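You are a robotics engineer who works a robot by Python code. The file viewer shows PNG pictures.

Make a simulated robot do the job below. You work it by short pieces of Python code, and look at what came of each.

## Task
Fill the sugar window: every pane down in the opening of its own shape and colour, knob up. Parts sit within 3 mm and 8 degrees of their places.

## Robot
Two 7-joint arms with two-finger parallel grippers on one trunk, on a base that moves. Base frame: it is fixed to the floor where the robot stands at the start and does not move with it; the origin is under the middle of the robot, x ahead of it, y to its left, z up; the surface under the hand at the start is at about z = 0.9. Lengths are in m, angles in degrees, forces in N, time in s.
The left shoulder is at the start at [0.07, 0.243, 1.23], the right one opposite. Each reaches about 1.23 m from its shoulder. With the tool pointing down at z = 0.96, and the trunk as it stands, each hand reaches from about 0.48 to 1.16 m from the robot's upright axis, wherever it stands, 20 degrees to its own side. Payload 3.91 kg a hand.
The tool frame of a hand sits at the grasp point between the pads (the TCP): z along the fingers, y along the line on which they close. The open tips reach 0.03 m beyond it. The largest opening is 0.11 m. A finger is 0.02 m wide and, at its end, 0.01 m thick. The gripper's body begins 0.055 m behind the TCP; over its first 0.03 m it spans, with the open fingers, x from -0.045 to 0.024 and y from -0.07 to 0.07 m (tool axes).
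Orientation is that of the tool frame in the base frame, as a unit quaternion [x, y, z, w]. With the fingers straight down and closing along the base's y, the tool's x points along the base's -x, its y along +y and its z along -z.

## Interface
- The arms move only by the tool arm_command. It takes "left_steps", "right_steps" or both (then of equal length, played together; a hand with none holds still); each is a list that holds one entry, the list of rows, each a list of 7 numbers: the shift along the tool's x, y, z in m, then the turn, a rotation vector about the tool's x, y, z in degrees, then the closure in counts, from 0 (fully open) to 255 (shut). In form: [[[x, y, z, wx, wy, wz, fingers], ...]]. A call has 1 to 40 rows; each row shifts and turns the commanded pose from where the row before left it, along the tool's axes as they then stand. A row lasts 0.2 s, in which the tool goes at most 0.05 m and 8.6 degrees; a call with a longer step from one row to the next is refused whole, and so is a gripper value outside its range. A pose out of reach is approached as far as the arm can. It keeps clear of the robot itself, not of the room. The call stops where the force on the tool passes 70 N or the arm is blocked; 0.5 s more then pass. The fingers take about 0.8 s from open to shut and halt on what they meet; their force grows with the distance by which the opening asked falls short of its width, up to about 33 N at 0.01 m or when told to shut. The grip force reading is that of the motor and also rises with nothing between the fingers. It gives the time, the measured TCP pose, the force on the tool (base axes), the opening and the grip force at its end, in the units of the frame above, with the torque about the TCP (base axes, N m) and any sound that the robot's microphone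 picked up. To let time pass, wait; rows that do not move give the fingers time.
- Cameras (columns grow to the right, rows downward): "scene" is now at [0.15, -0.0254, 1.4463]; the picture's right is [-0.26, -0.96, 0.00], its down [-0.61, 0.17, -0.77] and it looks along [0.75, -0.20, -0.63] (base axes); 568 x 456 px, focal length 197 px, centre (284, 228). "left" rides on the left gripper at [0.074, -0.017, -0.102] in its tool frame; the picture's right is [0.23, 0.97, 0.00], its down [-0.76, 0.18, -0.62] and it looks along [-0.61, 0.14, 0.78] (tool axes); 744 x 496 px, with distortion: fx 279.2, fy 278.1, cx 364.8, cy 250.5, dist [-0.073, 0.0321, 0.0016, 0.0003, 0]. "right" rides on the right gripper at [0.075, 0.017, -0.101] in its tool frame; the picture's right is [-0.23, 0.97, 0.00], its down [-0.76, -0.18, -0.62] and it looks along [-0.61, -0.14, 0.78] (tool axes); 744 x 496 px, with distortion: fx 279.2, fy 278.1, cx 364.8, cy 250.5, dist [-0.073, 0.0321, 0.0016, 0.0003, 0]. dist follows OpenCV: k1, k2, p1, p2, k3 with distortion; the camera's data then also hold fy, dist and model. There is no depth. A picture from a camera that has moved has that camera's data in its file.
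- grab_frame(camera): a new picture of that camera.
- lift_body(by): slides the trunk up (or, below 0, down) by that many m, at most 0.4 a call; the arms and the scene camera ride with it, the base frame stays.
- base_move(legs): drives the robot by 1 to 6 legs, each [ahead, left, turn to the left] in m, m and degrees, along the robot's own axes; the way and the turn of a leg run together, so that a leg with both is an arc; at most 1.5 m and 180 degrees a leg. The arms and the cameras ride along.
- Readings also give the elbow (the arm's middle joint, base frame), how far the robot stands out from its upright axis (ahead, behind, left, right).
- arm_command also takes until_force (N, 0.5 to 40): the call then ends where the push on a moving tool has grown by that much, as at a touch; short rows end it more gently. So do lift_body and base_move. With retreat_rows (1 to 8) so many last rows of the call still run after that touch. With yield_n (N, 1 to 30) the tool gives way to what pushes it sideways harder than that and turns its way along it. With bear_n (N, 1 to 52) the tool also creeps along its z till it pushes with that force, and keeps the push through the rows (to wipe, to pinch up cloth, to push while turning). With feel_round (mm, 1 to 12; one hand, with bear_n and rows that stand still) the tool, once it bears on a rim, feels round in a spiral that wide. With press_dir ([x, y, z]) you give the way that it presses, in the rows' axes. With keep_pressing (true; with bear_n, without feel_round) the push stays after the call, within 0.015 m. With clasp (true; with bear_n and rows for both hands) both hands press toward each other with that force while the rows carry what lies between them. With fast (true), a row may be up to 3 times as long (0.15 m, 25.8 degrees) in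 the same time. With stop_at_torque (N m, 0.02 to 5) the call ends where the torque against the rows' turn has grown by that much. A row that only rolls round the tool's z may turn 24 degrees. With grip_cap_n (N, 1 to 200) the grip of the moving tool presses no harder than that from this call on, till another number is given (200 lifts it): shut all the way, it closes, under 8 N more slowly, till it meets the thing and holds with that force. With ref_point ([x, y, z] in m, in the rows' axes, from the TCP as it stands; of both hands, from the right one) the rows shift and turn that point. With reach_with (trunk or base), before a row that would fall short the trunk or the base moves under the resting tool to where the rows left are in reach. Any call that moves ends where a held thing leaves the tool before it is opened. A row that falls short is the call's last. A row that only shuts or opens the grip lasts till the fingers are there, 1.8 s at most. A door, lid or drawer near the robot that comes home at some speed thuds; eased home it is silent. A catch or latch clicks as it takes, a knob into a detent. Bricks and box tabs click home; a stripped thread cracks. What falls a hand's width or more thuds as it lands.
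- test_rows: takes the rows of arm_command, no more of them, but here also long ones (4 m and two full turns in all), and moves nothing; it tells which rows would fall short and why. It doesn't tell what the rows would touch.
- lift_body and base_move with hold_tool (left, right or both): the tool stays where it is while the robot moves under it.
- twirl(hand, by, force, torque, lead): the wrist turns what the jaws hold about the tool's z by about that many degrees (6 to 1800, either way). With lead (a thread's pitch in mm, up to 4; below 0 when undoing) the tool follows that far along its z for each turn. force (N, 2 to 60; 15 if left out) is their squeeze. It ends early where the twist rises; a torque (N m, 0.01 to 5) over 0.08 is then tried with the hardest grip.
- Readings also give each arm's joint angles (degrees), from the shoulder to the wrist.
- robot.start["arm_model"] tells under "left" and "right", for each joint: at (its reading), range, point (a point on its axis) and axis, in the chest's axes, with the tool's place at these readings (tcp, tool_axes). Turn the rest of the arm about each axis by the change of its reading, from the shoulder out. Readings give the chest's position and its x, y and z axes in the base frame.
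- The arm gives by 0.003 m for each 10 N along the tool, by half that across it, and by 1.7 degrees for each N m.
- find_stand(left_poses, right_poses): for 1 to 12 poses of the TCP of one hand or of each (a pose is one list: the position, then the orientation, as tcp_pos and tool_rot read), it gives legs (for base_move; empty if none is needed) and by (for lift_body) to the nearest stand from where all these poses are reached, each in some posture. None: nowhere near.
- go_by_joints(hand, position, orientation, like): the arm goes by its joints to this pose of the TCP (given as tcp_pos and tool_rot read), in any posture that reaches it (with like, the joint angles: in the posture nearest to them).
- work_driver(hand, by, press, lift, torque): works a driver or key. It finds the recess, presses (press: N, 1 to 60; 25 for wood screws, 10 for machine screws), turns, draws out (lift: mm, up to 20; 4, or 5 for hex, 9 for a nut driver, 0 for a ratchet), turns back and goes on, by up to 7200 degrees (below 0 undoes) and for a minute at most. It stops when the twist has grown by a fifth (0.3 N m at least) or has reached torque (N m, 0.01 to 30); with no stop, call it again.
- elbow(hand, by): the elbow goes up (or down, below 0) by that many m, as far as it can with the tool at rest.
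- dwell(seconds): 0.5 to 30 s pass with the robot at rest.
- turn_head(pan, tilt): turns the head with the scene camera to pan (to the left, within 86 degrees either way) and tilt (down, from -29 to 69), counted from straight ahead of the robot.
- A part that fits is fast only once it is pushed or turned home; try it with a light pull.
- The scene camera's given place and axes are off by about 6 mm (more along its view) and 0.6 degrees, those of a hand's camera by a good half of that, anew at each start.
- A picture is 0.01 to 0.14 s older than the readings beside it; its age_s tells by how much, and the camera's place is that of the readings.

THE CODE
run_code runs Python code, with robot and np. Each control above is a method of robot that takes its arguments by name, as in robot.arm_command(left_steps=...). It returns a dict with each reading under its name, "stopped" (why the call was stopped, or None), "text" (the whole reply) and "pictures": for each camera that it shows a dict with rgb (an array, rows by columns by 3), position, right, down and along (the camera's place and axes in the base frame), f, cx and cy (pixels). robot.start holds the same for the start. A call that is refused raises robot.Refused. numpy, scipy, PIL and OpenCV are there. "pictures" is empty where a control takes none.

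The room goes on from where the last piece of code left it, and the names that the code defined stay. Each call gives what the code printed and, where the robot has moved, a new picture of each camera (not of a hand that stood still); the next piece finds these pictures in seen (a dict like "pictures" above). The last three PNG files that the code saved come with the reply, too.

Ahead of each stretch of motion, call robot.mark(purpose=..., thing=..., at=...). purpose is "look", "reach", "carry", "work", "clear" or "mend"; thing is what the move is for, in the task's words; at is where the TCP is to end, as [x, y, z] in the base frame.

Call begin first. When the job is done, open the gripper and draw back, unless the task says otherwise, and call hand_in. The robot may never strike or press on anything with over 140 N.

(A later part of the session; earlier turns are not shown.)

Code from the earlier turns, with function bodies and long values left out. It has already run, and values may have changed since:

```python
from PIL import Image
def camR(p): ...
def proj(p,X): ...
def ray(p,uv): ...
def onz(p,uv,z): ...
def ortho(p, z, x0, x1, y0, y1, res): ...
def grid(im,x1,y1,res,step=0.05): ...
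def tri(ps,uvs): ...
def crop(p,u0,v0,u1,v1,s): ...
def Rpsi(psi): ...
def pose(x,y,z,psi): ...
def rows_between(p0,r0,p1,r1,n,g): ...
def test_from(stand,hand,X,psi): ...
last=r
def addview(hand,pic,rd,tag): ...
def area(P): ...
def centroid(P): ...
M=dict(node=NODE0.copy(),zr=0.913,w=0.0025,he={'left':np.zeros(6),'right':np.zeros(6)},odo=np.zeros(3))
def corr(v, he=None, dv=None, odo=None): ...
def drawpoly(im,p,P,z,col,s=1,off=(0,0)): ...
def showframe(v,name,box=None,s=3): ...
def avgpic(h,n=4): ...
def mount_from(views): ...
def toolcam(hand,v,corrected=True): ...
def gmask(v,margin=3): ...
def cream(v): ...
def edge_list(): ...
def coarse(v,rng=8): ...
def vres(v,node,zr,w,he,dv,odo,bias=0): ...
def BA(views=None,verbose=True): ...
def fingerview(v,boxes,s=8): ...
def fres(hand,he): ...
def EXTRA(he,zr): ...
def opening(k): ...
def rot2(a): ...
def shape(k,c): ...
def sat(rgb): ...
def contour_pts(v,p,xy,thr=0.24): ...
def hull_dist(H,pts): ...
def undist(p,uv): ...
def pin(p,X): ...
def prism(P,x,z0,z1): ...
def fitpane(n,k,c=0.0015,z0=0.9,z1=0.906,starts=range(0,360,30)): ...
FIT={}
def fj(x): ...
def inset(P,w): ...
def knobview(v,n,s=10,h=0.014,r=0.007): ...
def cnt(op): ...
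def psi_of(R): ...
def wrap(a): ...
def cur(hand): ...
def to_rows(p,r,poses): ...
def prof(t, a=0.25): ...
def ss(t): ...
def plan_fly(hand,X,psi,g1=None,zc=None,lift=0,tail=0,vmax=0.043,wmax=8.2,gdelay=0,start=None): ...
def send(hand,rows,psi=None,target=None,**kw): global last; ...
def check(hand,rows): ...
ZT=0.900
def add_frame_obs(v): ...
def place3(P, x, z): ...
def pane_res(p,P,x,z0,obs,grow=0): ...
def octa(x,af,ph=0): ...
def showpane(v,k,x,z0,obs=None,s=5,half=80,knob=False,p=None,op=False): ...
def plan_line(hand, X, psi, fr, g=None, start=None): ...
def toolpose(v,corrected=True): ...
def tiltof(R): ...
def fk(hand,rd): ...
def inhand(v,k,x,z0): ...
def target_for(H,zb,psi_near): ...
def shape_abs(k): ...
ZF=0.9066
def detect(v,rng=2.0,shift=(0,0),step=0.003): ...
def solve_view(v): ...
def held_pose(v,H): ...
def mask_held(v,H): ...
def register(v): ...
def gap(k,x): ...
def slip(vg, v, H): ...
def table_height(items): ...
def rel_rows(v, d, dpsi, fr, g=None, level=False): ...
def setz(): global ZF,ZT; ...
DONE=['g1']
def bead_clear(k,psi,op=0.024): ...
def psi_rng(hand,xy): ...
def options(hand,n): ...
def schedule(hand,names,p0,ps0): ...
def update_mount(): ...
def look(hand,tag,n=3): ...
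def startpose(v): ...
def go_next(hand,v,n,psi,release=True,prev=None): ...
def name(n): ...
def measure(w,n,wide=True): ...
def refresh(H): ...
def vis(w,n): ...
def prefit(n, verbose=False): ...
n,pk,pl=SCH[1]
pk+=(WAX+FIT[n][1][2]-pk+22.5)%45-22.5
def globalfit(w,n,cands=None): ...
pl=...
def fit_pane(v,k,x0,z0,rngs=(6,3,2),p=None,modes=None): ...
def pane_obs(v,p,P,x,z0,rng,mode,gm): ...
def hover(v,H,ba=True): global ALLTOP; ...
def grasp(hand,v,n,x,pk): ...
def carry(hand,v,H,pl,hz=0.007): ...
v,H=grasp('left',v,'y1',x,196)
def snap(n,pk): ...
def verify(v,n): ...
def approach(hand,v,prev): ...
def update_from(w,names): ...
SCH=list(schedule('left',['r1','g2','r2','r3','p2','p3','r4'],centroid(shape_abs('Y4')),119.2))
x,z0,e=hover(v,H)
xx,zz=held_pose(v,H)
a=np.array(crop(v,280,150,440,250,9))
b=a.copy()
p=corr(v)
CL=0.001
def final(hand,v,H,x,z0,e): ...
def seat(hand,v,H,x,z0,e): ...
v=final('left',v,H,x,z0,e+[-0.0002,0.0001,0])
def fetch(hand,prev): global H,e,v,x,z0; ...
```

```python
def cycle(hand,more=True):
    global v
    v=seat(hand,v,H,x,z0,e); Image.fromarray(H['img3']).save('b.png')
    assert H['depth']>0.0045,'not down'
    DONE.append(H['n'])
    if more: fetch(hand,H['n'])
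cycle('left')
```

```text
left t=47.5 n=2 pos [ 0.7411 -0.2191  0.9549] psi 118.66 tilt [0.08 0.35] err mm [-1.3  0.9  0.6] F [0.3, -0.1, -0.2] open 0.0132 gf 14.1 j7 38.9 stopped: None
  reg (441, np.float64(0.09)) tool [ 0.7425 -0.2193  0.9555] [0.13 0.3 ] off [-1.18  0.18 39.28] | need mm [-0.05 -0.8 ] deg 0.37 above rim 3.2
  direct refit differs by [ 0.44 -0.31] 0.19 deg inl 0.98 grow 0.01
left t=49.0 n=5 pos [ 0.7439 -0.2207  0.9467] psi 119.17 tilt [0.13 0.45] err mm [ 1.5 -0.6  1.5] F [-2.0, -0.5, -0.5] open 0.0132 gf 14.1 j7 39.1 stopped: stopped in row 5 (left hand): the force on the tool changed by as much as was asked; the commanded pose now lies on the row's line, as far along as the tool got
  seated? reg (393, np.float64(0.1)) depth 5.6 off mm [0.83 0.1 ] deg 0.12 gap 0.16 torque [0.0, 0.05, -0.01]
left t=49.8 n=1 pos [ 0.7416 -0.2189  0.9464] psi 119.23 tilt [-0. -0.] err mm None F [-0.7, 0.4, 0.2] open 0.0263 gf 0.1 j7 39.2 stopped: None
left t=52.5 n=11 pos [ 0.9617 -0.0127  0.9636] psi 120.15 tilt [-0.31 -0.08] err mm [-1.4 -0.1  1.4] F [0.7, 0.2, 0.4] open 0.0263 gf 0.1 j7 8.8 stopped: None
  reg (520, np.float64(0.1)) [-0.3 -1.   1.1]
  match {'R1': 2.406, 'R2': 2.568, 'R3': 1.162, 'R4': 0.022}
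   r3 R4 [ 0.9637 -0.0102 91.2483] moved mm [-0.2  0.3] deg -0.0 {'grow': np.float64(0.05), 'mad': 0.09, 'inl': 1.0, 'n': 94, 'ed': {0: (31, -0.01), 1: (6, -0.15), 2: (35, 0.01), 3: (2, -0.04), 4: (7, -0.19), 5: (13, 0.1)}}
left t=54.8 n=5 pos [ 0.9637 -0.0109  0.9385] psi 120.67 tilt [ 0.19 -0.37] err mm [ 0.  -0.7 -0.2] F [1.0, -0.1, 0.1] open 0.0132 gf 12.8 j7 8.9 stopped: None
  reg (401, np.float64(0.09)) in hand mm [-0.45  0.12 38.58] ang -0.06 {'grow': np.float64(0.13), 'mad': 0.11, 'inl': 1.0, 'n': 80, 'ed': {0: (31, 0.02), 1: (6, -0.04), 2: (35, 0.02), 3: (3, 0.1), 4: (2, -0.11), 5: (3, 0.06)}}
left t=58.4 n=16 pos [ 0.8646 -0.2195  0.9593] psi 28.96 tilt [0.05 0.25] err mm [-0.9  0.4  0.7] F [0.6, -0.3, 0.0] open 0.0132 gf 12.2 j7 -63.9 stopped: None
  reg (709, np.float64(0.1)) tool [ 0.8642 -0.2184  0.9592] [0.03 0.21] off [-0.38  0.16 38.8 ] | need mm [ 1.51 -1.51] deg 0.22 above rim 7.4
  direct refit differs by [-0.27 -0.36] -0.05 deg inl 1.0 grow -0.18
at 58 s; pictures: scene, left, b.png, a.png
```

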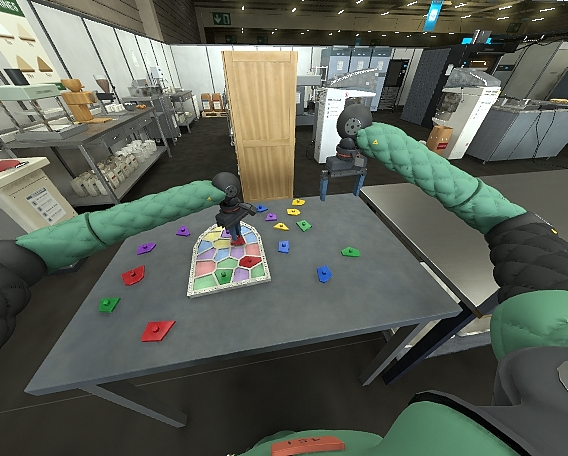

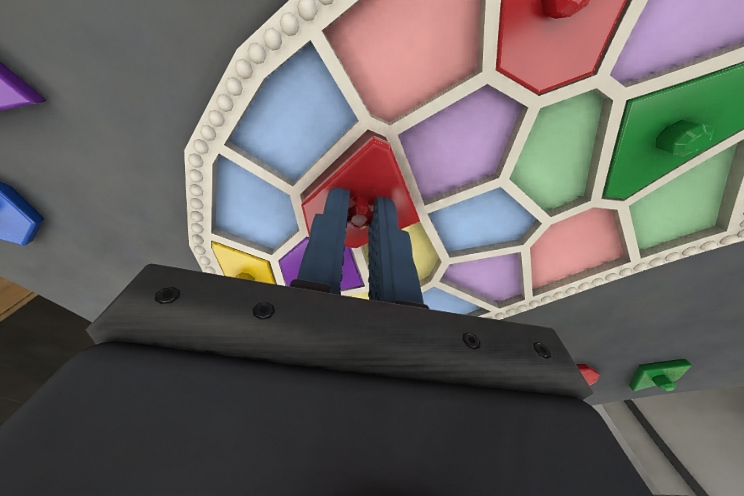

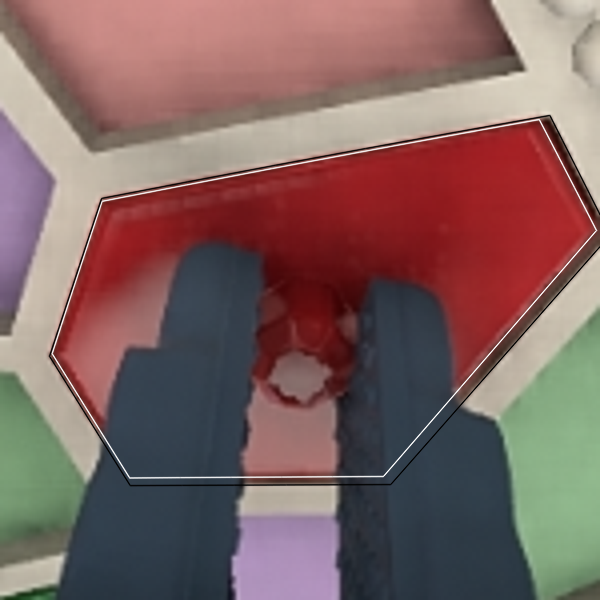

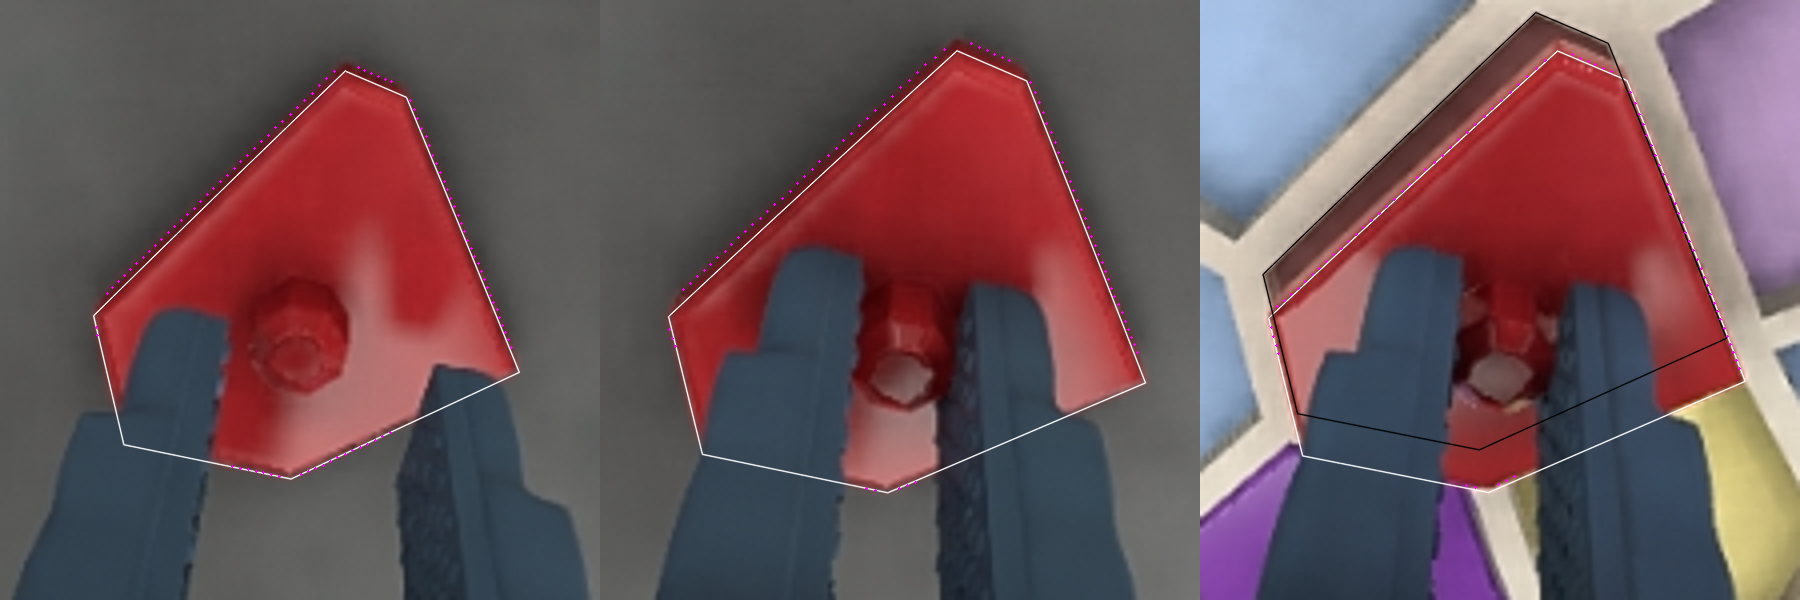

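```python
def seat(hand,v,H,x,z0,e):
    assert np.linalg.norm(e[:2])<0.007 and abs(e[2])<6 and z0-M['zr']>0.0015
    dz=min(-0.0005,M['zr']+0.0018-z0)
    rows,X=rel_rows(v,[e[0],e[1],dz],e[2],[(0.7,0.5),(1,1)])
    send(hand,rows,None,X)
    w=look(hand,'rim '+H['k']); x,z0,e=hover(w,H,ba=False)
    return final(hand,w,H,x,z0,e*0.75)
cycle('left')
```

```text
left t=59.3 n=2 pos [ 0.8659 -0.219   0.9541] psi 28.96 tilt [-0.06  0.22] err mm [0.2 0.9 0.5] F [-0.7, -0.7, -0.8] open 0.0132 gf 13.3 j7 -64.1 stopped: None
  reg (642, np.float64(0.09)) tool [ 0.866  -0.2196  0.9537] [0.01 0.21] off [-0.38  0.16 38.8 ] | need mm [-0.22 -0.31] deg 0.17 above rim 2.0
  direct refit differs by [-1.    0.07] -0.02 deg inl 0.84 grow 0.2
left t=60.5 n=5 pos [ 0.8658 -0.2194  0.9465] psi 29.55 tilt [0.05 0.25] err mm [0.  0.4 1.8] F [-0.5, 0.9, 2.8] open 0.0132 gf 13.3 j7 -63.6 stopped: None
  seated? reg (606, np.float64(0.1)) depth 5.7 off mm [ 0.09 -0.1 ] deg 0.33 gap 0.73 torque [-0.04, -0.07, 0.01]
left t=61.3 n=1 pos [ 0.8649 -0.2206  0.9466] psi 29.55 tilt [0.08 0.14] err mm None F [0.6, -0.4, 1.1] open 0.0261 gf 0.0 j7 -63.6 stopped: None
left t=63.9 n=10 pos [ 1.0445 -0.0462  0.9611] psi 23.77 tilt [-0.38  0.15] err mm [ 0.5 -0.2 -1.1] F [0.7, -0.1, -0.1] open 0.0263 gf 0.1 j7 -94.1 stopped: None
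  reg (0, None) [0. 0. 0.]
  match {'P1': 2.787, 'P2': 0.034, 'P3': 2.919, 'P4': 3.485}
   p3 P2 [  1.047   -0.0435 263.5384] moved mm [0.2 0.1] deg -0.1 {'grow': np.float64(0.26), 'mad': 0.18, 'inl': 1.0, 'n': 81, 'ed': {0: (21, -0.06), 1: (24, 0.12), 2: (10, -0.36), 3: (26, 0.09)}}
left t=66.0 n=5 pos [ 1.0468 -0.0455  0.9375] psi 22.73 tilt [ 0.29 -0.29] err mm [-0.2 -2.  -1.2] F [-0.7, 0.4, 1.6] open 0.0135 gf 13.7 j7 -95.4 stopped: None
  reg (0, None) in hand mm [ 0.01  0.23 38.49] ang -1.24 {'grow': np.float64(0.11), 'mad': 0.23, 'inl': 1.0, 'n': 64, 'ed': {0: (7, -0.15), 1: (27, 0.14), 2: (10, -0.18), 3: (20, 0.06)}}
left t=70.0 n=17 pos [ 0.8497 -0.0957  0.96  ] psi 120.00 tilt [-0.26  0.02] err mm [-1.7  2.4  1.5] F [-0.4, -0.3, -0.2] open 0.0132 gf 13.3 j7 24.2 stopped: None
  reg (662, np.float64(0.1)) tool [ 0.8505 -0.0964  0.9588] [-0.15  0.09] off [ 0.07  0.22 38.46] | need mm [ 0.95 -1.47] deg 0.34 above rim 7.3
  direct refit differs by [-0.48  0.24] 0.07 deg inl 0.93 grow 0.4
at 70 s; pictures: scene, left, b.png, a.png
```

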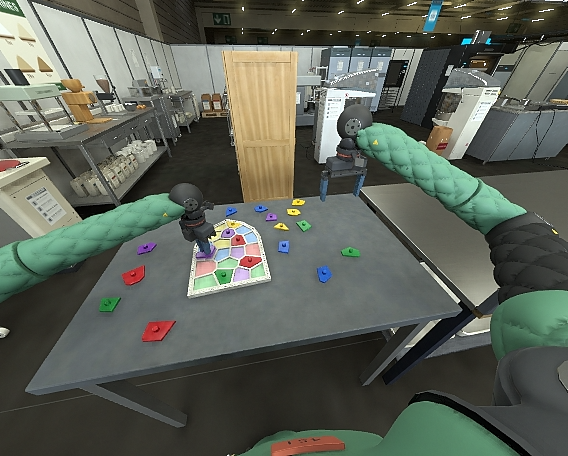

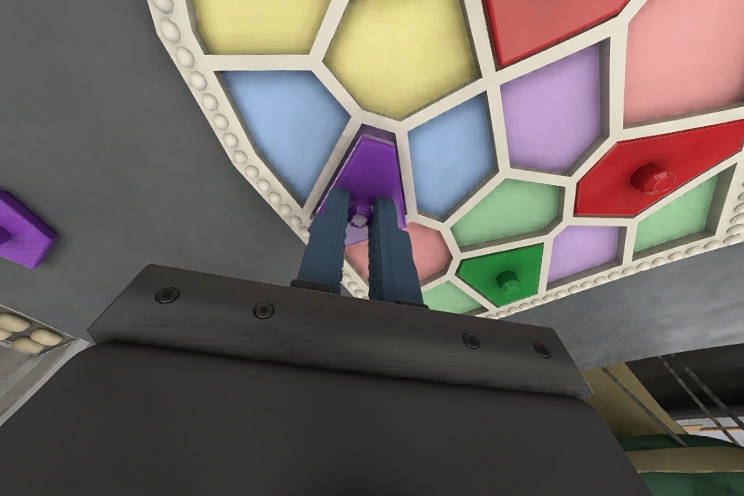

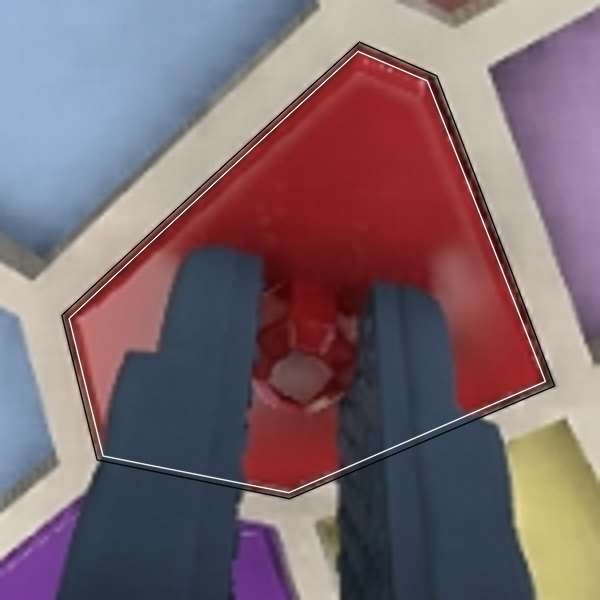

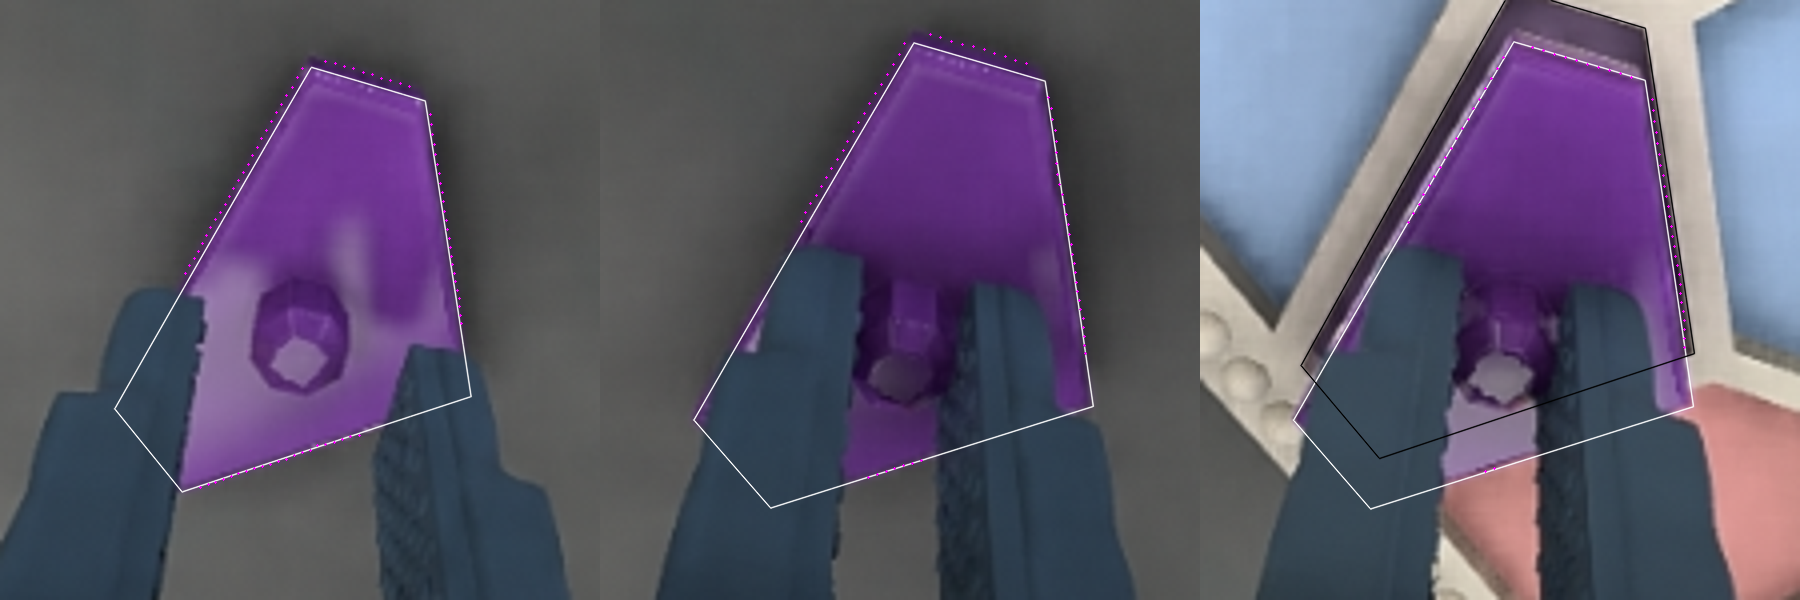

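```python
cycle('left')
```

```text
left t=70.9 n=2 pos [ 0.8502 -0.0968  0.9536] psi 120.51 tilt [-0.26  0.01] err mm [-1.3  1.1  0.3] F [-0.5, -0.4, -0.7] open 0.0132 gf 13.1 j7 24.6 stopped: None
  reg (630, np.float64(0.1)) tool [ 0.8516 -0.0972  0.9539] [-0.14  0.11] off [ 0.07  0.22 38.46] | need mm [-0.11 -0.76] deg -0.16 above rim 2.4
  direct refit differs by [-0.47  0.18] -0.05 deg inl 0.9 grow 0.47
left t=72.5 n=5 pos [ 0.8526 -0.0987  0.9464] psi 120.51 tilt [-0.1   0.06] err mm [ 1.1 -1.   2. ] F [-0.2, -0.2, 1.7] open 0.0132 gf 13.5 j7 24.4 stopped: stopped in row 5 (left hand): the force on the tool changed by as much as was asked; the commanded pose now lies on the row's line, as far along as the tool got
  seated? reg (593, np.float64(0.11)) depth 5.5 off mm [ 0.91 -0.43] deg 0.15 gap 0.12 torque [0.03, 0.05, -0.01]
left t=73.3 n=1 pos [ 0.8498 -0.0985  0.9455] psi 120.51 tilt [0.01 0.26] err mm None F [0.4, 0.3, 0.4] open 0.0264 gf 0.1 j7 24.4 stopped: None
left t=76.3 n=10 pos [1.0109 0.0959 0.9616] psi 135.95 tilt [-0.38 -0.34] err mm [-1.6  1.4 -0.7] F [-0.1, -0.5, -0.3] open 0.0264 gf 0.0 j7 13.7 stopped: None
  reg (269, np.float64(0.11)) [ 0.4 -0.4  0.5]
  match {'P1': 1.865, 'P2': 2.378, 'P3': 0.034, 'P4': 1.284}
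   p2 P3 [  1.0125   0.0973 106.6948] moved mm [-0.2  0.1] deg 0.3 {'grow': np.float64(0.2), 'mad': 0.11, 'inl': 1.0, 'n': 89, 'ed': {0: (17, -0.08), 1: (15, 0.02), 2: (30, 0.01), 3: (6, -0.09), 4: (21, 0.06)}}
left t=78.5 n=5 pos [1.0141 0.0961 0.9394] psi 135.44 tilt [-0.13  0.3 ] err mm [ 1.6 -1.2  0.6] F [0.6, -0.3, -0.7] open 0.0132 gf 13.3 j7 12.7 stopped: None
  reg (194, np.float64(0.09)) in hand mm [-1.95  0.17 39.59] ang 0.3 {'grow': np.float64(0.37), 'mad': 0.13, 'inl': 1.0, 'n': 72, 'ed': {0: (17, -0.08), 1: (15, 0.07), 2: (30, 0.0), 3: (4, -0.16), 4: (6, 0.33)}}
left t=82.9 n=18 pos [ 0.8076 -0.1987  0.959 ] psi 29.07 tilt [0.11 0.03] err mm [ 2.2 -0.8 -0.6] F [-0.2, -0.1, -0.7] open 0.0131 gf 13.4 j7 -57.9 stopped: None
  reg (618, np.float64(0.09)) tool [ 0.8073 -0.1978  0.9586] [0.13 0.04] off [-1.91  0.22 39.4 ] | need mm [-1.79 -0.29] deg -0.22 above rim 6.0
  direct refit differs by [-0.55 -0.46] 0.28 deg inl 1.0 grow -0.06
at 83 s; pictures: scene, left, b.png, a.png
```

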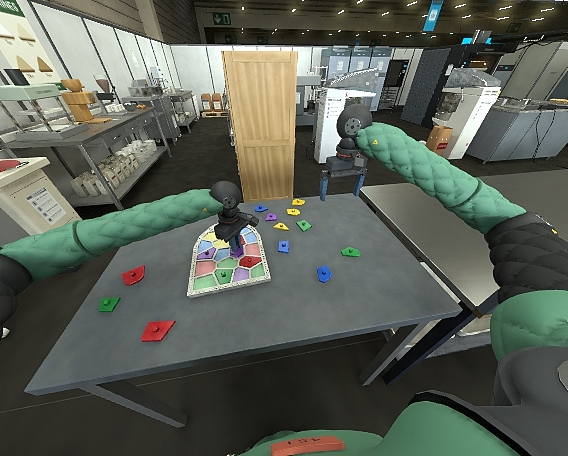

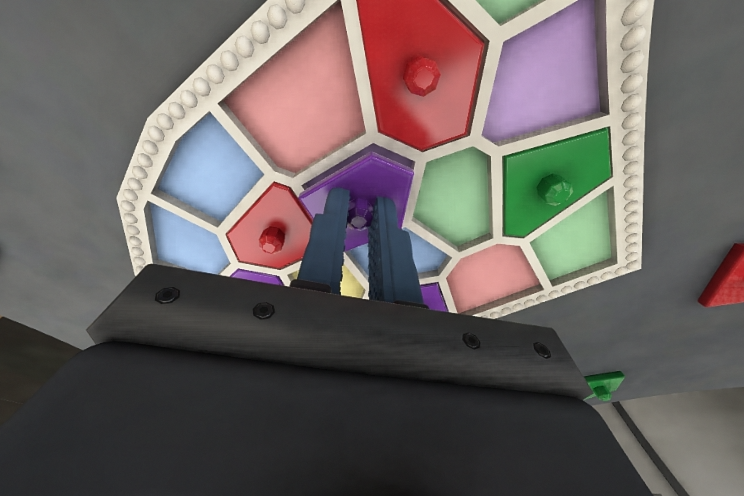

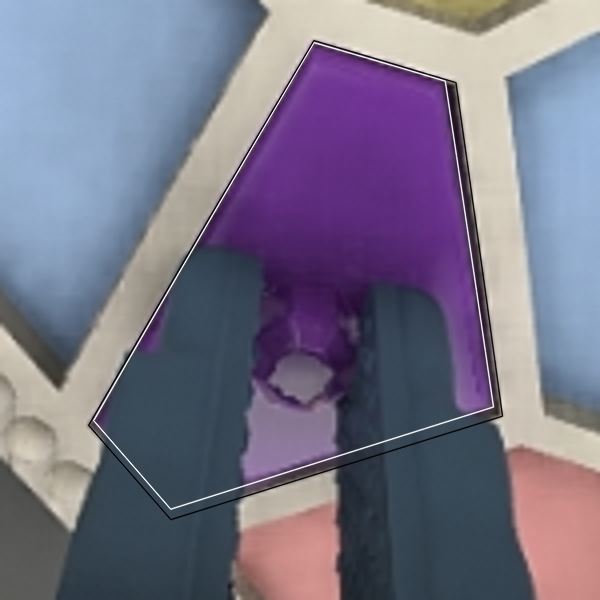

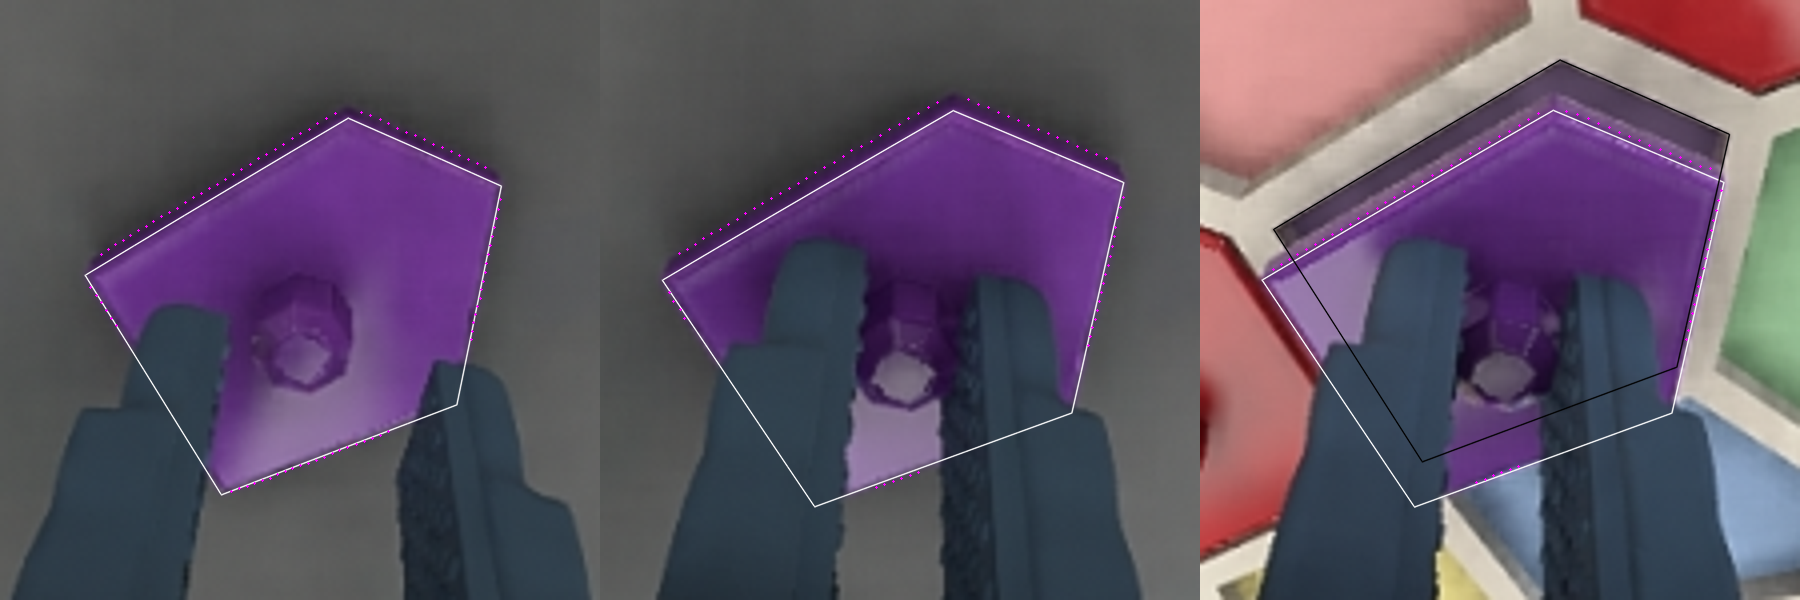

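```python
cycle('left')
```

```text
left t=83.8 n=2 pos [ 0.8057 -0.1984  0.9553] psi 29.07 tilt [0.08 0.14] err mm [ 0.2 -0.4  1. ] F [-0.2, 0.0, -0.6] open 0.0131 gf 13.8 j7 -57.6 stopped: None
  reg (577, np.float64(0.1)) tool [ 0.8048 -0.1988  0.955 ] [0.14 0.07] off [-1.91  0.22 39.4 ] | need mm [0.73 0.7 ] deg -0.23 above rim 2.5
  direct refit differs by [-0.5  -0.47] 0.34 deg inl 0.99 grow -0.0
left t=85.4 n=5 pos [ 0.8059 -0.1967  0.9457] psi 28.71 tilt [0.19 0.17] err mm [0.6 1.5 0.3] F [-0.3, 0.6, 1.4] open 0.0131 gf 13.9 j7 -58.3 stopped: stopped in row 5 (left hand): the force on the tool changed by as much as was asked; the commanded pose now lies on the row's line, as far along as the tool got
  seated? reg (555, np.float64(0.09)) depth 6.4 off mm [-0.26  0.15] deg -0.27 gap 0.61 torque [-0.01, -0.01, 0.0]
left t=86.2 n=1 pos [ 0.8063 -0.1965  0.9455] psi 28.71 tilt [0.19 0.17] err mm None F [0.2, -1.2, 1.3] open 0.026 gf 0.1 j7 -58.4 stopped: None
left t=89.6 n=12 pos [0.8859 0.1342 0.9613] psi 51.69 tilt [-0.06 -0.41] err mm [-0.4  0.4 -1. ] F [-0.9, -0.4, 0.0] open 0.026 gf 0.1 j7 -62.2 stopped: None
  reg (0, None) [0. 0. 0.]
  match {'R1': 0.024, 'R2': 3.452, 'R3': 3.147, 'R4': 3.417}
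   r2 R1 [  0.8862   0.1364 292.5676] moved mm [0.1 0.2] deg -0.0 {'grow': np.float64(0.09), 'mad': 0.14, 'inl': 1.0, 'n': 110, 'ed': {0: (13, -0.18), 1: (10, 0.05), 2: (16, 0.15), 3: (12, -0.17), 4: (35, -0.01), 5: (24, 0.08)}}
left t=91.7 n=5 pos [0.8873 0.136  0.9378] psi 51.59 tilt [-0.2   0.41] err mm [ 1.1 -0.4 -1. ] F [0.5, -0.3, 0.0] open 0.0135 gf 14.1 j7 -62.9 stopped: None
  reg (0, None) in hand mm [ 0.2   0.2  38.08] ang -0.09 {'grow': np.float64(-0.01), 'mad': 0.14, 'inl': 1.0, 'n': 96, 'ed': {0: (9, -0.11), 1: (10, 0.01), 2: (16, 0.15), 3: (12, -0.19), 4: (35, 0.04), 5: (14, -0.05)}}
left t=95.3 n=13 pos [ 0.7926 -0.0757  0.9588] psi 119.23 tilt [-0.16 -0.04] err mm [-2.2  0.1  0.6] F [-0.4, 0.4, -0.3] open 0.0135 gf 13.3 j7 28.7 stopped: None
  reg (437, np.float64(0.09)) tool [ 0.7946 -0.0761  0.9582] [-0.08 -0.03] off [ 0.27  0.14 38.  ] | need mm [0.1  0.39] deg -0.09 above rim 7.0
  direct refit differs by [ 0.37 -0.17] 0.14 deg inl 0.86 grow -0.19
at 95 s; pictures: scene, left, b.png, a.png
```

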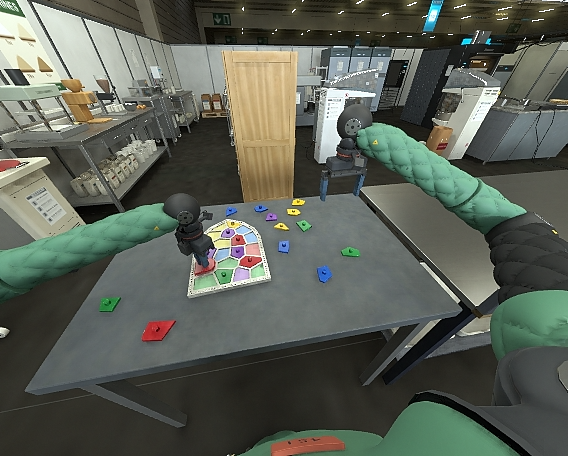

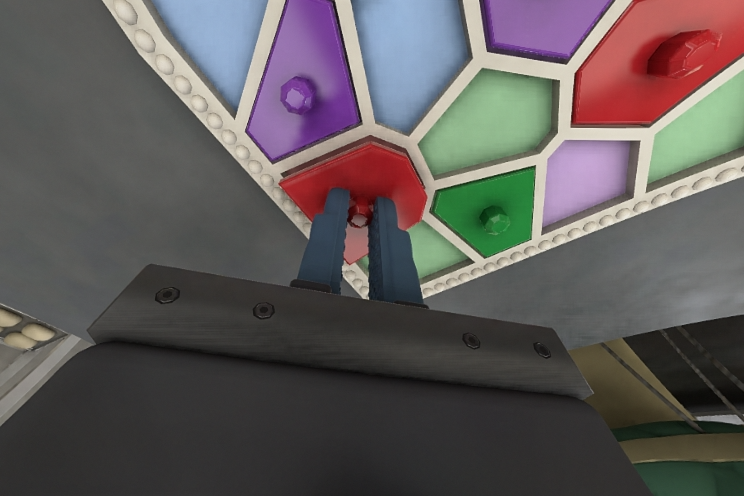

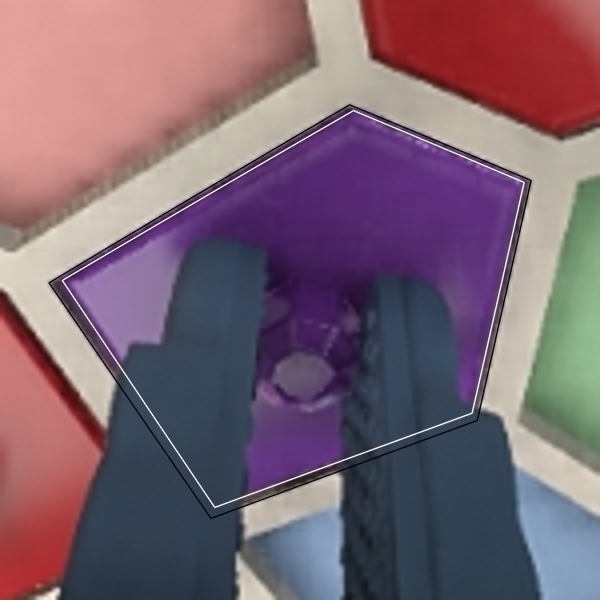

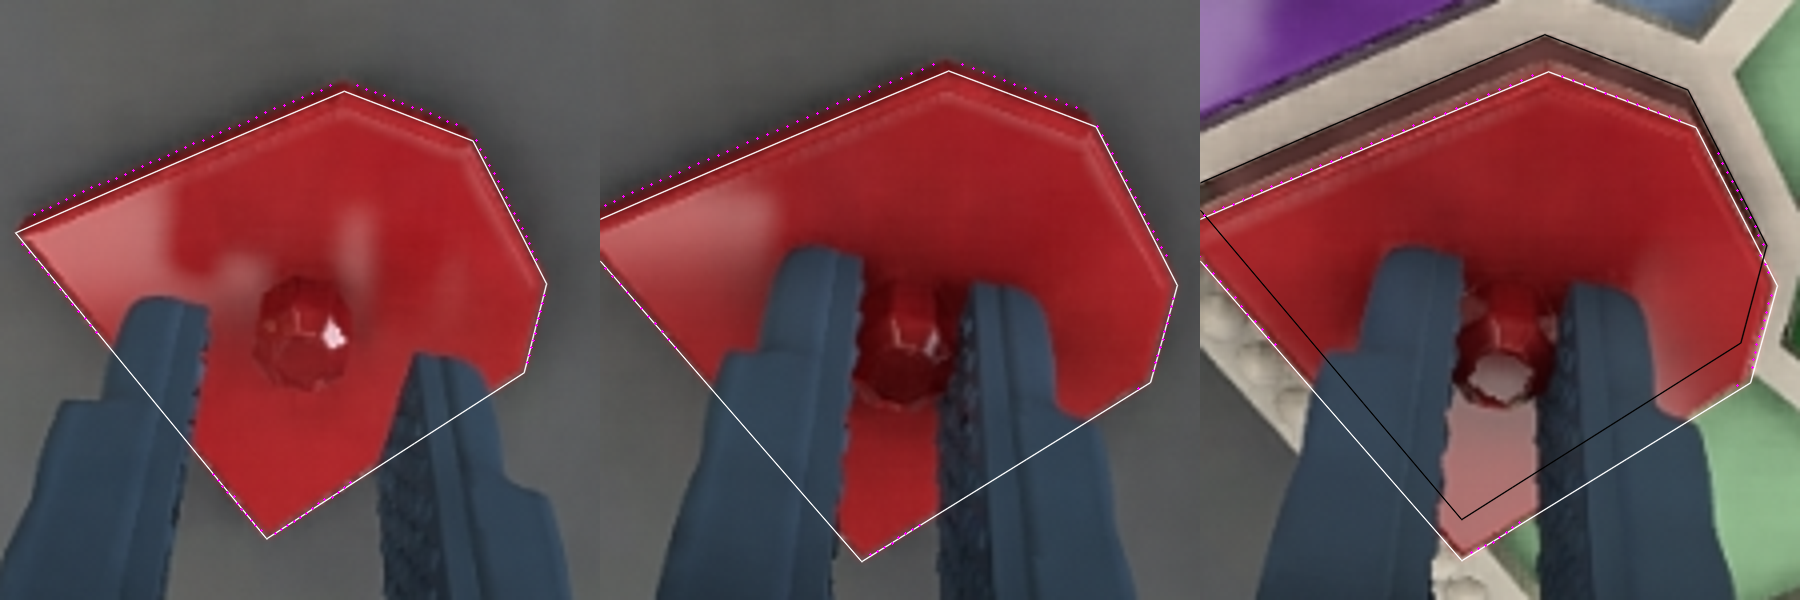

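```python
BIAS=np.zeros(3)
def seat(hand,v,H,x,z0,e):
    assert np.linalg.norm(e[:2])<0.007 and abs(e[2])<6 and z0-M['zr']>0.0015
    dz=min(-0.0005,M['zr']+0.0018-z0)
    rows,X=rel_rows(v,[e[0],e[1],dz],e[2],[(0.7,0.5),(1,1)])
    send(hand,rows,None,X)
    w=look(hand,'rim '+H['k']); x,z0,e=hover(w,H,ba=False)
    return final(hand,w,H,x,z0,e*0.75+BIAS)
BIAS=np.array([-0.0003,0,0])
cycle('left')
```

```text
left t=96.0 n=2 pos [ 0.7962 -0.0758  0.9549] psi 119.23 tilt [-0.16 -0.04] err mm [ 1.5 -0.1  1.9] F [0.0, 0.4, -1.1] open 0.0135 gf 13.2 j7 28.5 stopped: None
  reg (413, np.float64(0.08)) tool [ 0.7953 -0.0757  0.9537] [-0.06 -0.  ] off [ 0.27  0.14 38.  ] | need mm [-0.58  0.02] deg -0.07 above rim 2.5
  direct refit differs by [ 0.32 -0.17] 0.16 deg inl 0.98 grow -0.2
left t=97.6 n=5 pos [ 0.7933 -0.075   0.9471] psi 119.23 tilt [-0.16 -0.04] err mm [-1.2  0.7  3. ] F [-0.7, -0.4, 1.2] open 0.0135 gf 13.9 j7 28.4 stopped: stopped in row 5 (left hand): the force on the tool changed by as much as was asked; the commanded pose now lies on the row's line, as far along as the tool got
  seated? reg (408, np.float64(0.08)) depth 4.8 off mm [-0.4   0.23] deg 0.07 gap 0.53 torque [0.03, 0.03, 0.05]
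left t=98.2 n=1 pos [ 0.7932 -0.0753  0.9462] psi 119.23 tilt [-0.1   0.06] err mm None F [0.3, 0.0, 0.2] open 0.0262 gf 0.0 j7 28.5 stopped: None
left t=101.2 n=10 pos [0.8065 0.1974 0.9629] psi 152.71 tilt [-0.14 -0.08] err mm [ 0.5 -0.2  0.5] F [-0.7, 0.2, -0.7] open 0.0262 gf 0.1 j7 38.9 stopped: None
  reg (14, None) [0. 0. 0.]
  match {'G1': 1.882, 'G2': 1.336, 'G3': 0.023, 'G4': 2.261}
   g2 G3 [ 0.8054  0.1997 78.2857] moved mm [-0.  0.] deg -0.0 {'grow': np.float64(0.05), 'mad': 0.15, 'inl': 0.84, 'n': 76, 'ed': {0: (11, 0.0), 1: (36, 0.01), 2: (12, 0.04), 3: (17, -1.06)}}
Traceback (most recent call last):
  File "code48", line 11, in <module>
    cycle('left')
    ~~~~~^^^^^^^^
  File "code44", line 7, in cycle
    if more: fetch(hand,H['n'])
             ~~~~~^^^^^^^^^^^^^
  File "code43", line 5, in fetch
    im=approach(hand,v,prev); Image.fromarray(im).save('a.png')
  File "code39", line 12, in approach
    assert info['inl']>0.85 and len(info['ed'])>=3
           ^^^^^^^^^^^^^^^^^^^^^^^^^^^^^^^^^^^^^^^
AssertionError
at 101 s; pictures: scene, left, b.png
```

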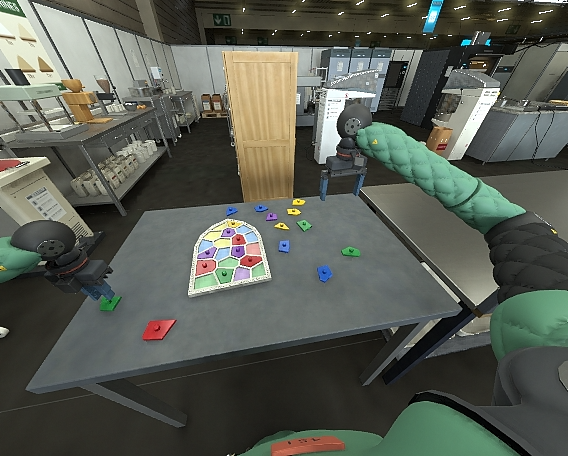

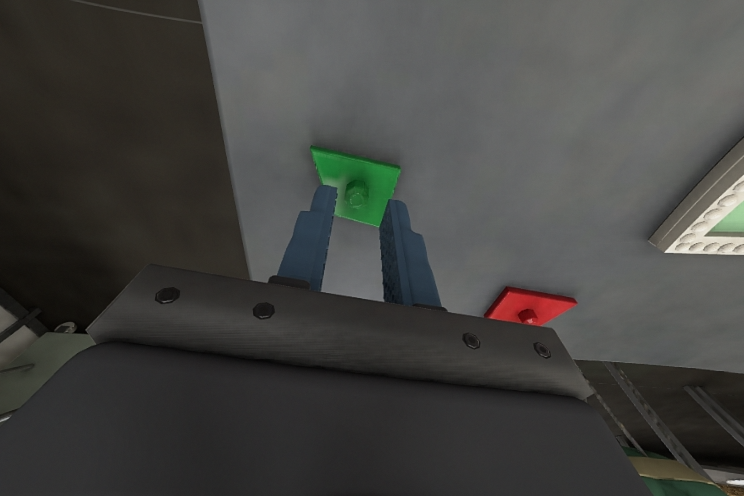

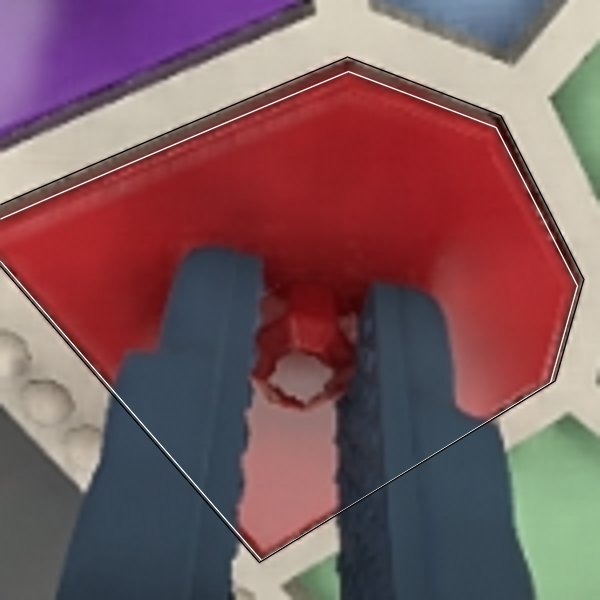

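```python
x,info,obs=measure(v,n,wide=False)
Image.fromarray(showpane(v,FIT[n][0],x,ZT,obs,s=7,half=65)).save('a.png')
```

```text
g2 G3 [ 0.8054  0.1997 78.2857] moved mm [-0.  0.] deg -0.0 {'grow': np.float64(0.05), 'mad': 0.15, 'inl': 0.84, 'n': 76, 'ed': {0: (11, 0.0), 1: (36, 0.01), 2: (12, 0.04), 3: (17, -1.06)}}
at 101 s; pictures: a.png
```

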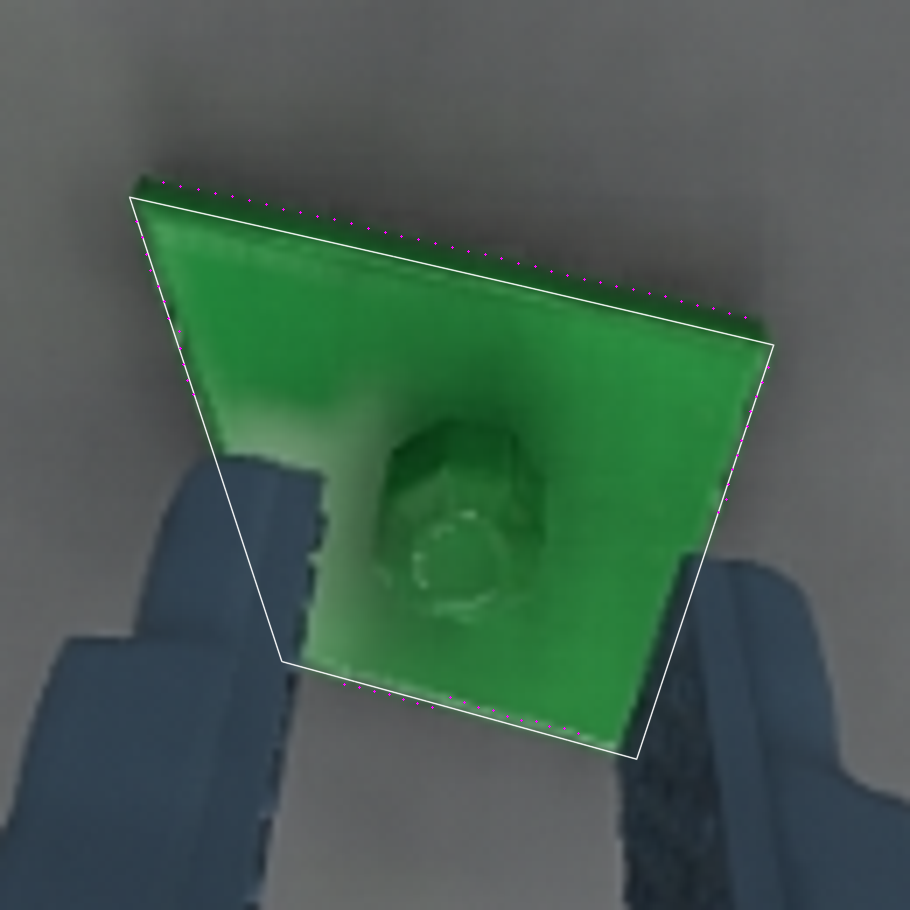

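```python
im=showpane(v,FIT[n][0],x,ZT,obs,s=4,half=75)
v,H=grasp('left',v,n,x,pk); Image.fromarray(np.hstack([im,H['img']])).save('a.png')
v,x,z0,e=carry('left',v,H,pl); Image.fromarray(np.hstack([im,H['img'],H['img2']])).save('a.png')
```

```text
left t=103.7 n=5 pos [0.8053 0.2012 0.9391] psi 152.23 tilt [-0.19  0.17] err mm [-0.1  1.5  0.2] F [0.2, 0.1, 1.0] open 0.0131 gf 13.9 j7 38.0 stopped: None
  reg (0, None) in hand mm [ 0.6  -0.02 38.89] ang 0.21 {'grow': np.float64(-0.03), 'mad': 0.14, 'inl': 0.92, 'n': 64, 'ed': {0: (9, 0.08), 1: (36, -0.01), 2: (14, 0.03), 3: (5, -1.3)}}
left t=107.9 n=15 pos [ 0.689  -0.2257  0.958 ] psi 74.15 tilt [ 0.23 -0.11] err mm [ 0.9 -0.7 -1.1] F [-0.2, 0.5, -0.4] open 0.0131 gf 13.9 j7 1.3 stopped: None
  reg (352, np.float64(0.1)) tool [ 0.6898 -0.2258  0.9572] [ 0.23 -0.16] off [ 0.65 -0.04 38.83] | need mm [-1.94  0.75] deg -0.31 above rim 5.1
  direct refit differs by [-0.4  -0.17] 0.42 deg inl 1.0 grow -0.07
at 108 s; pictures: scene, left, a.png
```

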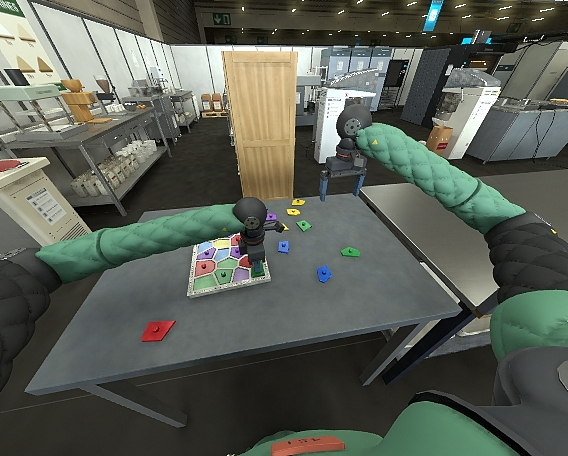

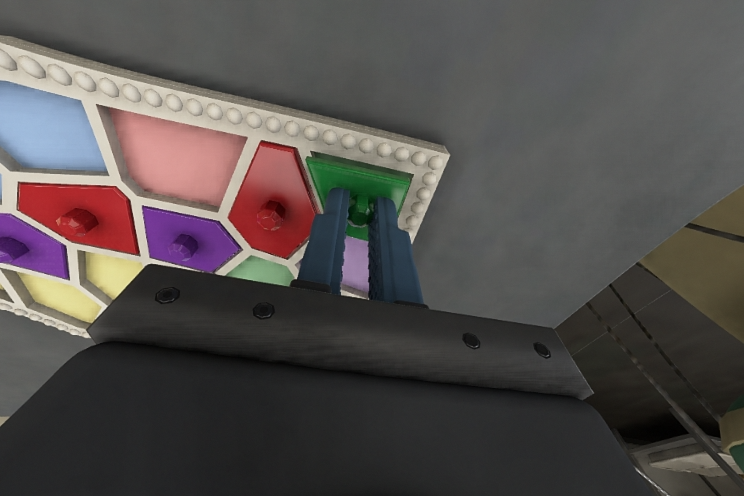

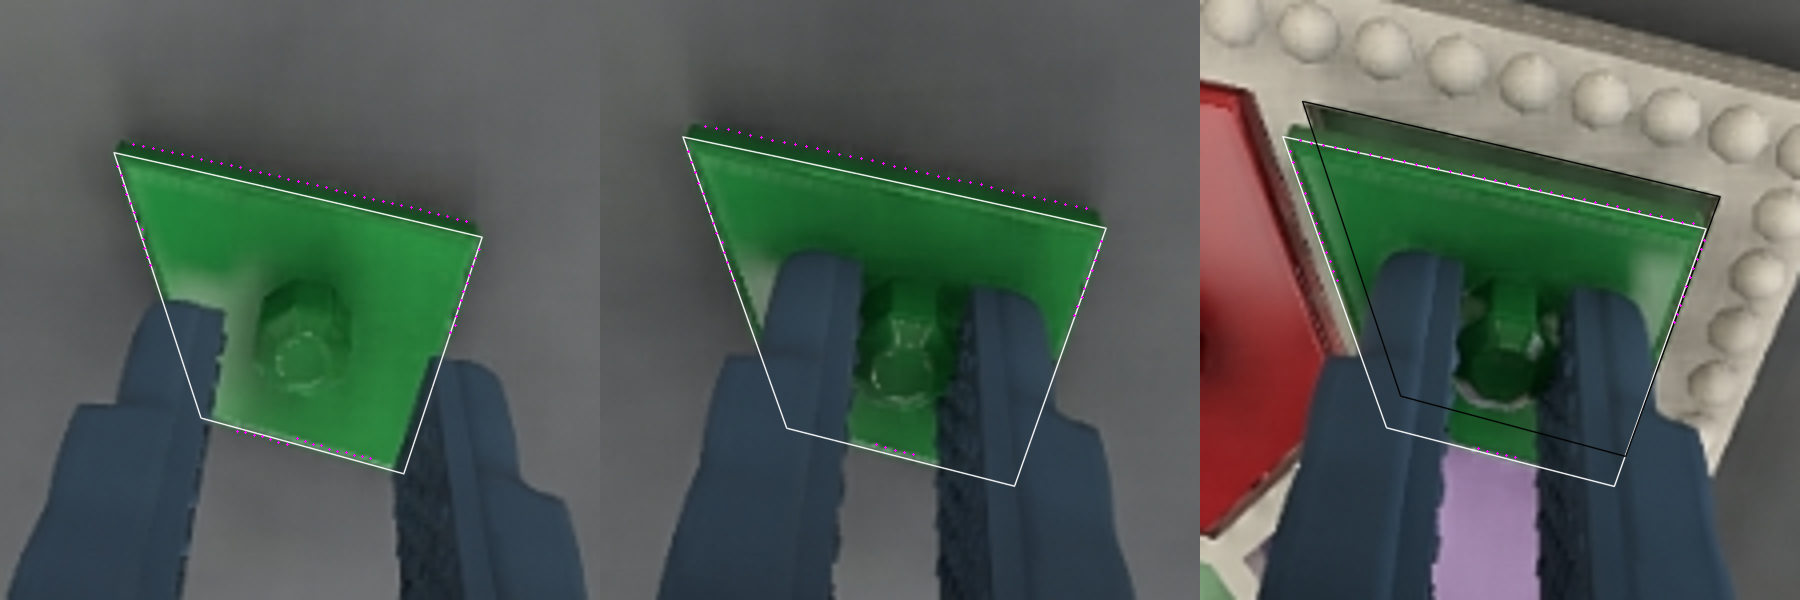

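```python
BIAS=np.zeros(3)
def approach(hand,v,prev):
    n,pk,pl=SCH.pop(0)
    v=go_next(hand,v,n,snap(n,pk),release=prev is not None,prev=prev and name(prev))
    globals().update(v=v,n=n,pk=pk,pl=pl)
    verify(v,n); x,info,obs=measure(v,n,wide=False); globals().update(x=x)
    assert info['inl']>0.75 and len(info['ed'])>=3
    return showpane(v,FIT[n][0],x,ZT,obs,s=4,half=75)
cycle('left')
```

```text
left t=108.9 n=2 pos [ 0.6887 -0.2253  0.9531] psi 73.83 tilt [ 0.39 -0.14] err mm [ 0.8 -0.2 -0.8] F [0.5, -0.3, -0.8] open 0.0131 gf 13.8 j7 0.9 stopped: None
  reg (332, np.float64(0.09)) tool [ 0.6879 -0.2252  0.9534] [ 0.3  -0.12] off [ 0.65 -0.04 38.83] | need mm [-0.02  0.12] deg 0.18 above rim 1.3
  direct refit differs by [-0.14 -0.46] 0.31 deg inl 1.0 grow -0.21
left t=110.5 n=5 pos [ 0.6885 -0.226   0.9475] psi 73.83 tilt [ 0.39 -0.14] err mm [ 0.6 -0.9  2.5] F [-0.3, 0.3, -0.9] open 0.0131 gf 14.1 j7 0.7 stopped: stopped in row 5 (left hand): the force on the tool changed by as much as was asked; the commanded pose now lies on the row's line, as far along as the tool got
  seated? reg (299, np.float64(0.1)) depth 5.0 off mm [ 0.66 -0.32] deg -0.17 gap 0.36 torque [0.01, 0.03, 0.04]
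left t=111.3 n=1 pos [ 0.6876 -0.2255  0.9457] psi 73.83 tilt [ 0.39 -0.14] err mm None F [-0.3, -0.1, 0.2] open 0.0262 gf 0.0 j7 0.7 stopped: None
left t=114.5 n=11 pos [0.6522 0.0798 0.9626] psi 62.93 tilt [0. 0.] err mm [ 1.  -0.5  0.1] F [0.1, -0.7, 0.1] open 0.0262 gf 0.0 j7 -24.2 stopped: None
  reg (10, None) [0. 0. 0.]
  match {'R1': 1.59, 'R2': 1.935, 'R3': 0.053, 'R4': 1.022}
   r1 R3 [ 0.651   0.0824 78.6099] moved mm [0.1 0.3] deg -0.2 {'grow': np.float64(0.2), 'mad': 0.14, 'inl': 0.99, 'n': 90, 'ed': {0: (35, -0.05), 1: (25, 0.04), 2: (18, -0.1), 4: (12, 0.16)}}
left t=116.7 n=5 pos [0.6488 0.0824 0.9394] psi 62.52 tilt [-0.1  -0.06] err mm [-2.2 -0.   0.4] F [-0.7, 0.4, 1.2] open 0.0132 gf 12.4 j7 -25.0 stopped: None
  reg (0, None) in hand mm [-0.82 -0.06 39.64] ang -0.0 {'grow': np.float64(0.13), 'mad': 0.1, 'inl': 1.0, 'n': 78, 'ed': {0: (35, -0.02), 1: (25, 0.04), 2: (6, -0.14), 4: (12, 0.08)}}
left t=120.6 n=15 pos [ 0.7906 -0.2527  0.958 ] psi -15.63 tilt [ 0.11 -0.02] err mm [-0.2 -1.7 -1.9] F [0.4, 0.5, -1.1] open 0.0132 gf 12.6 j7 -99.3 stopped: None
  reg (534, np.float64(0.1)) tool [ 0.7906 -0.2518  0.9579] [ 0.04 -0.14] off [-0.78 -0.04 39.62] | need mm [0.12 0.63] deg -0.27 above rim 5.0
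  direct refit differs by [-0.47  0.25] 0.10 deg inl 1.0 grow -0.19
at 121 s; pictures: scene, left, b.png, a.png
```

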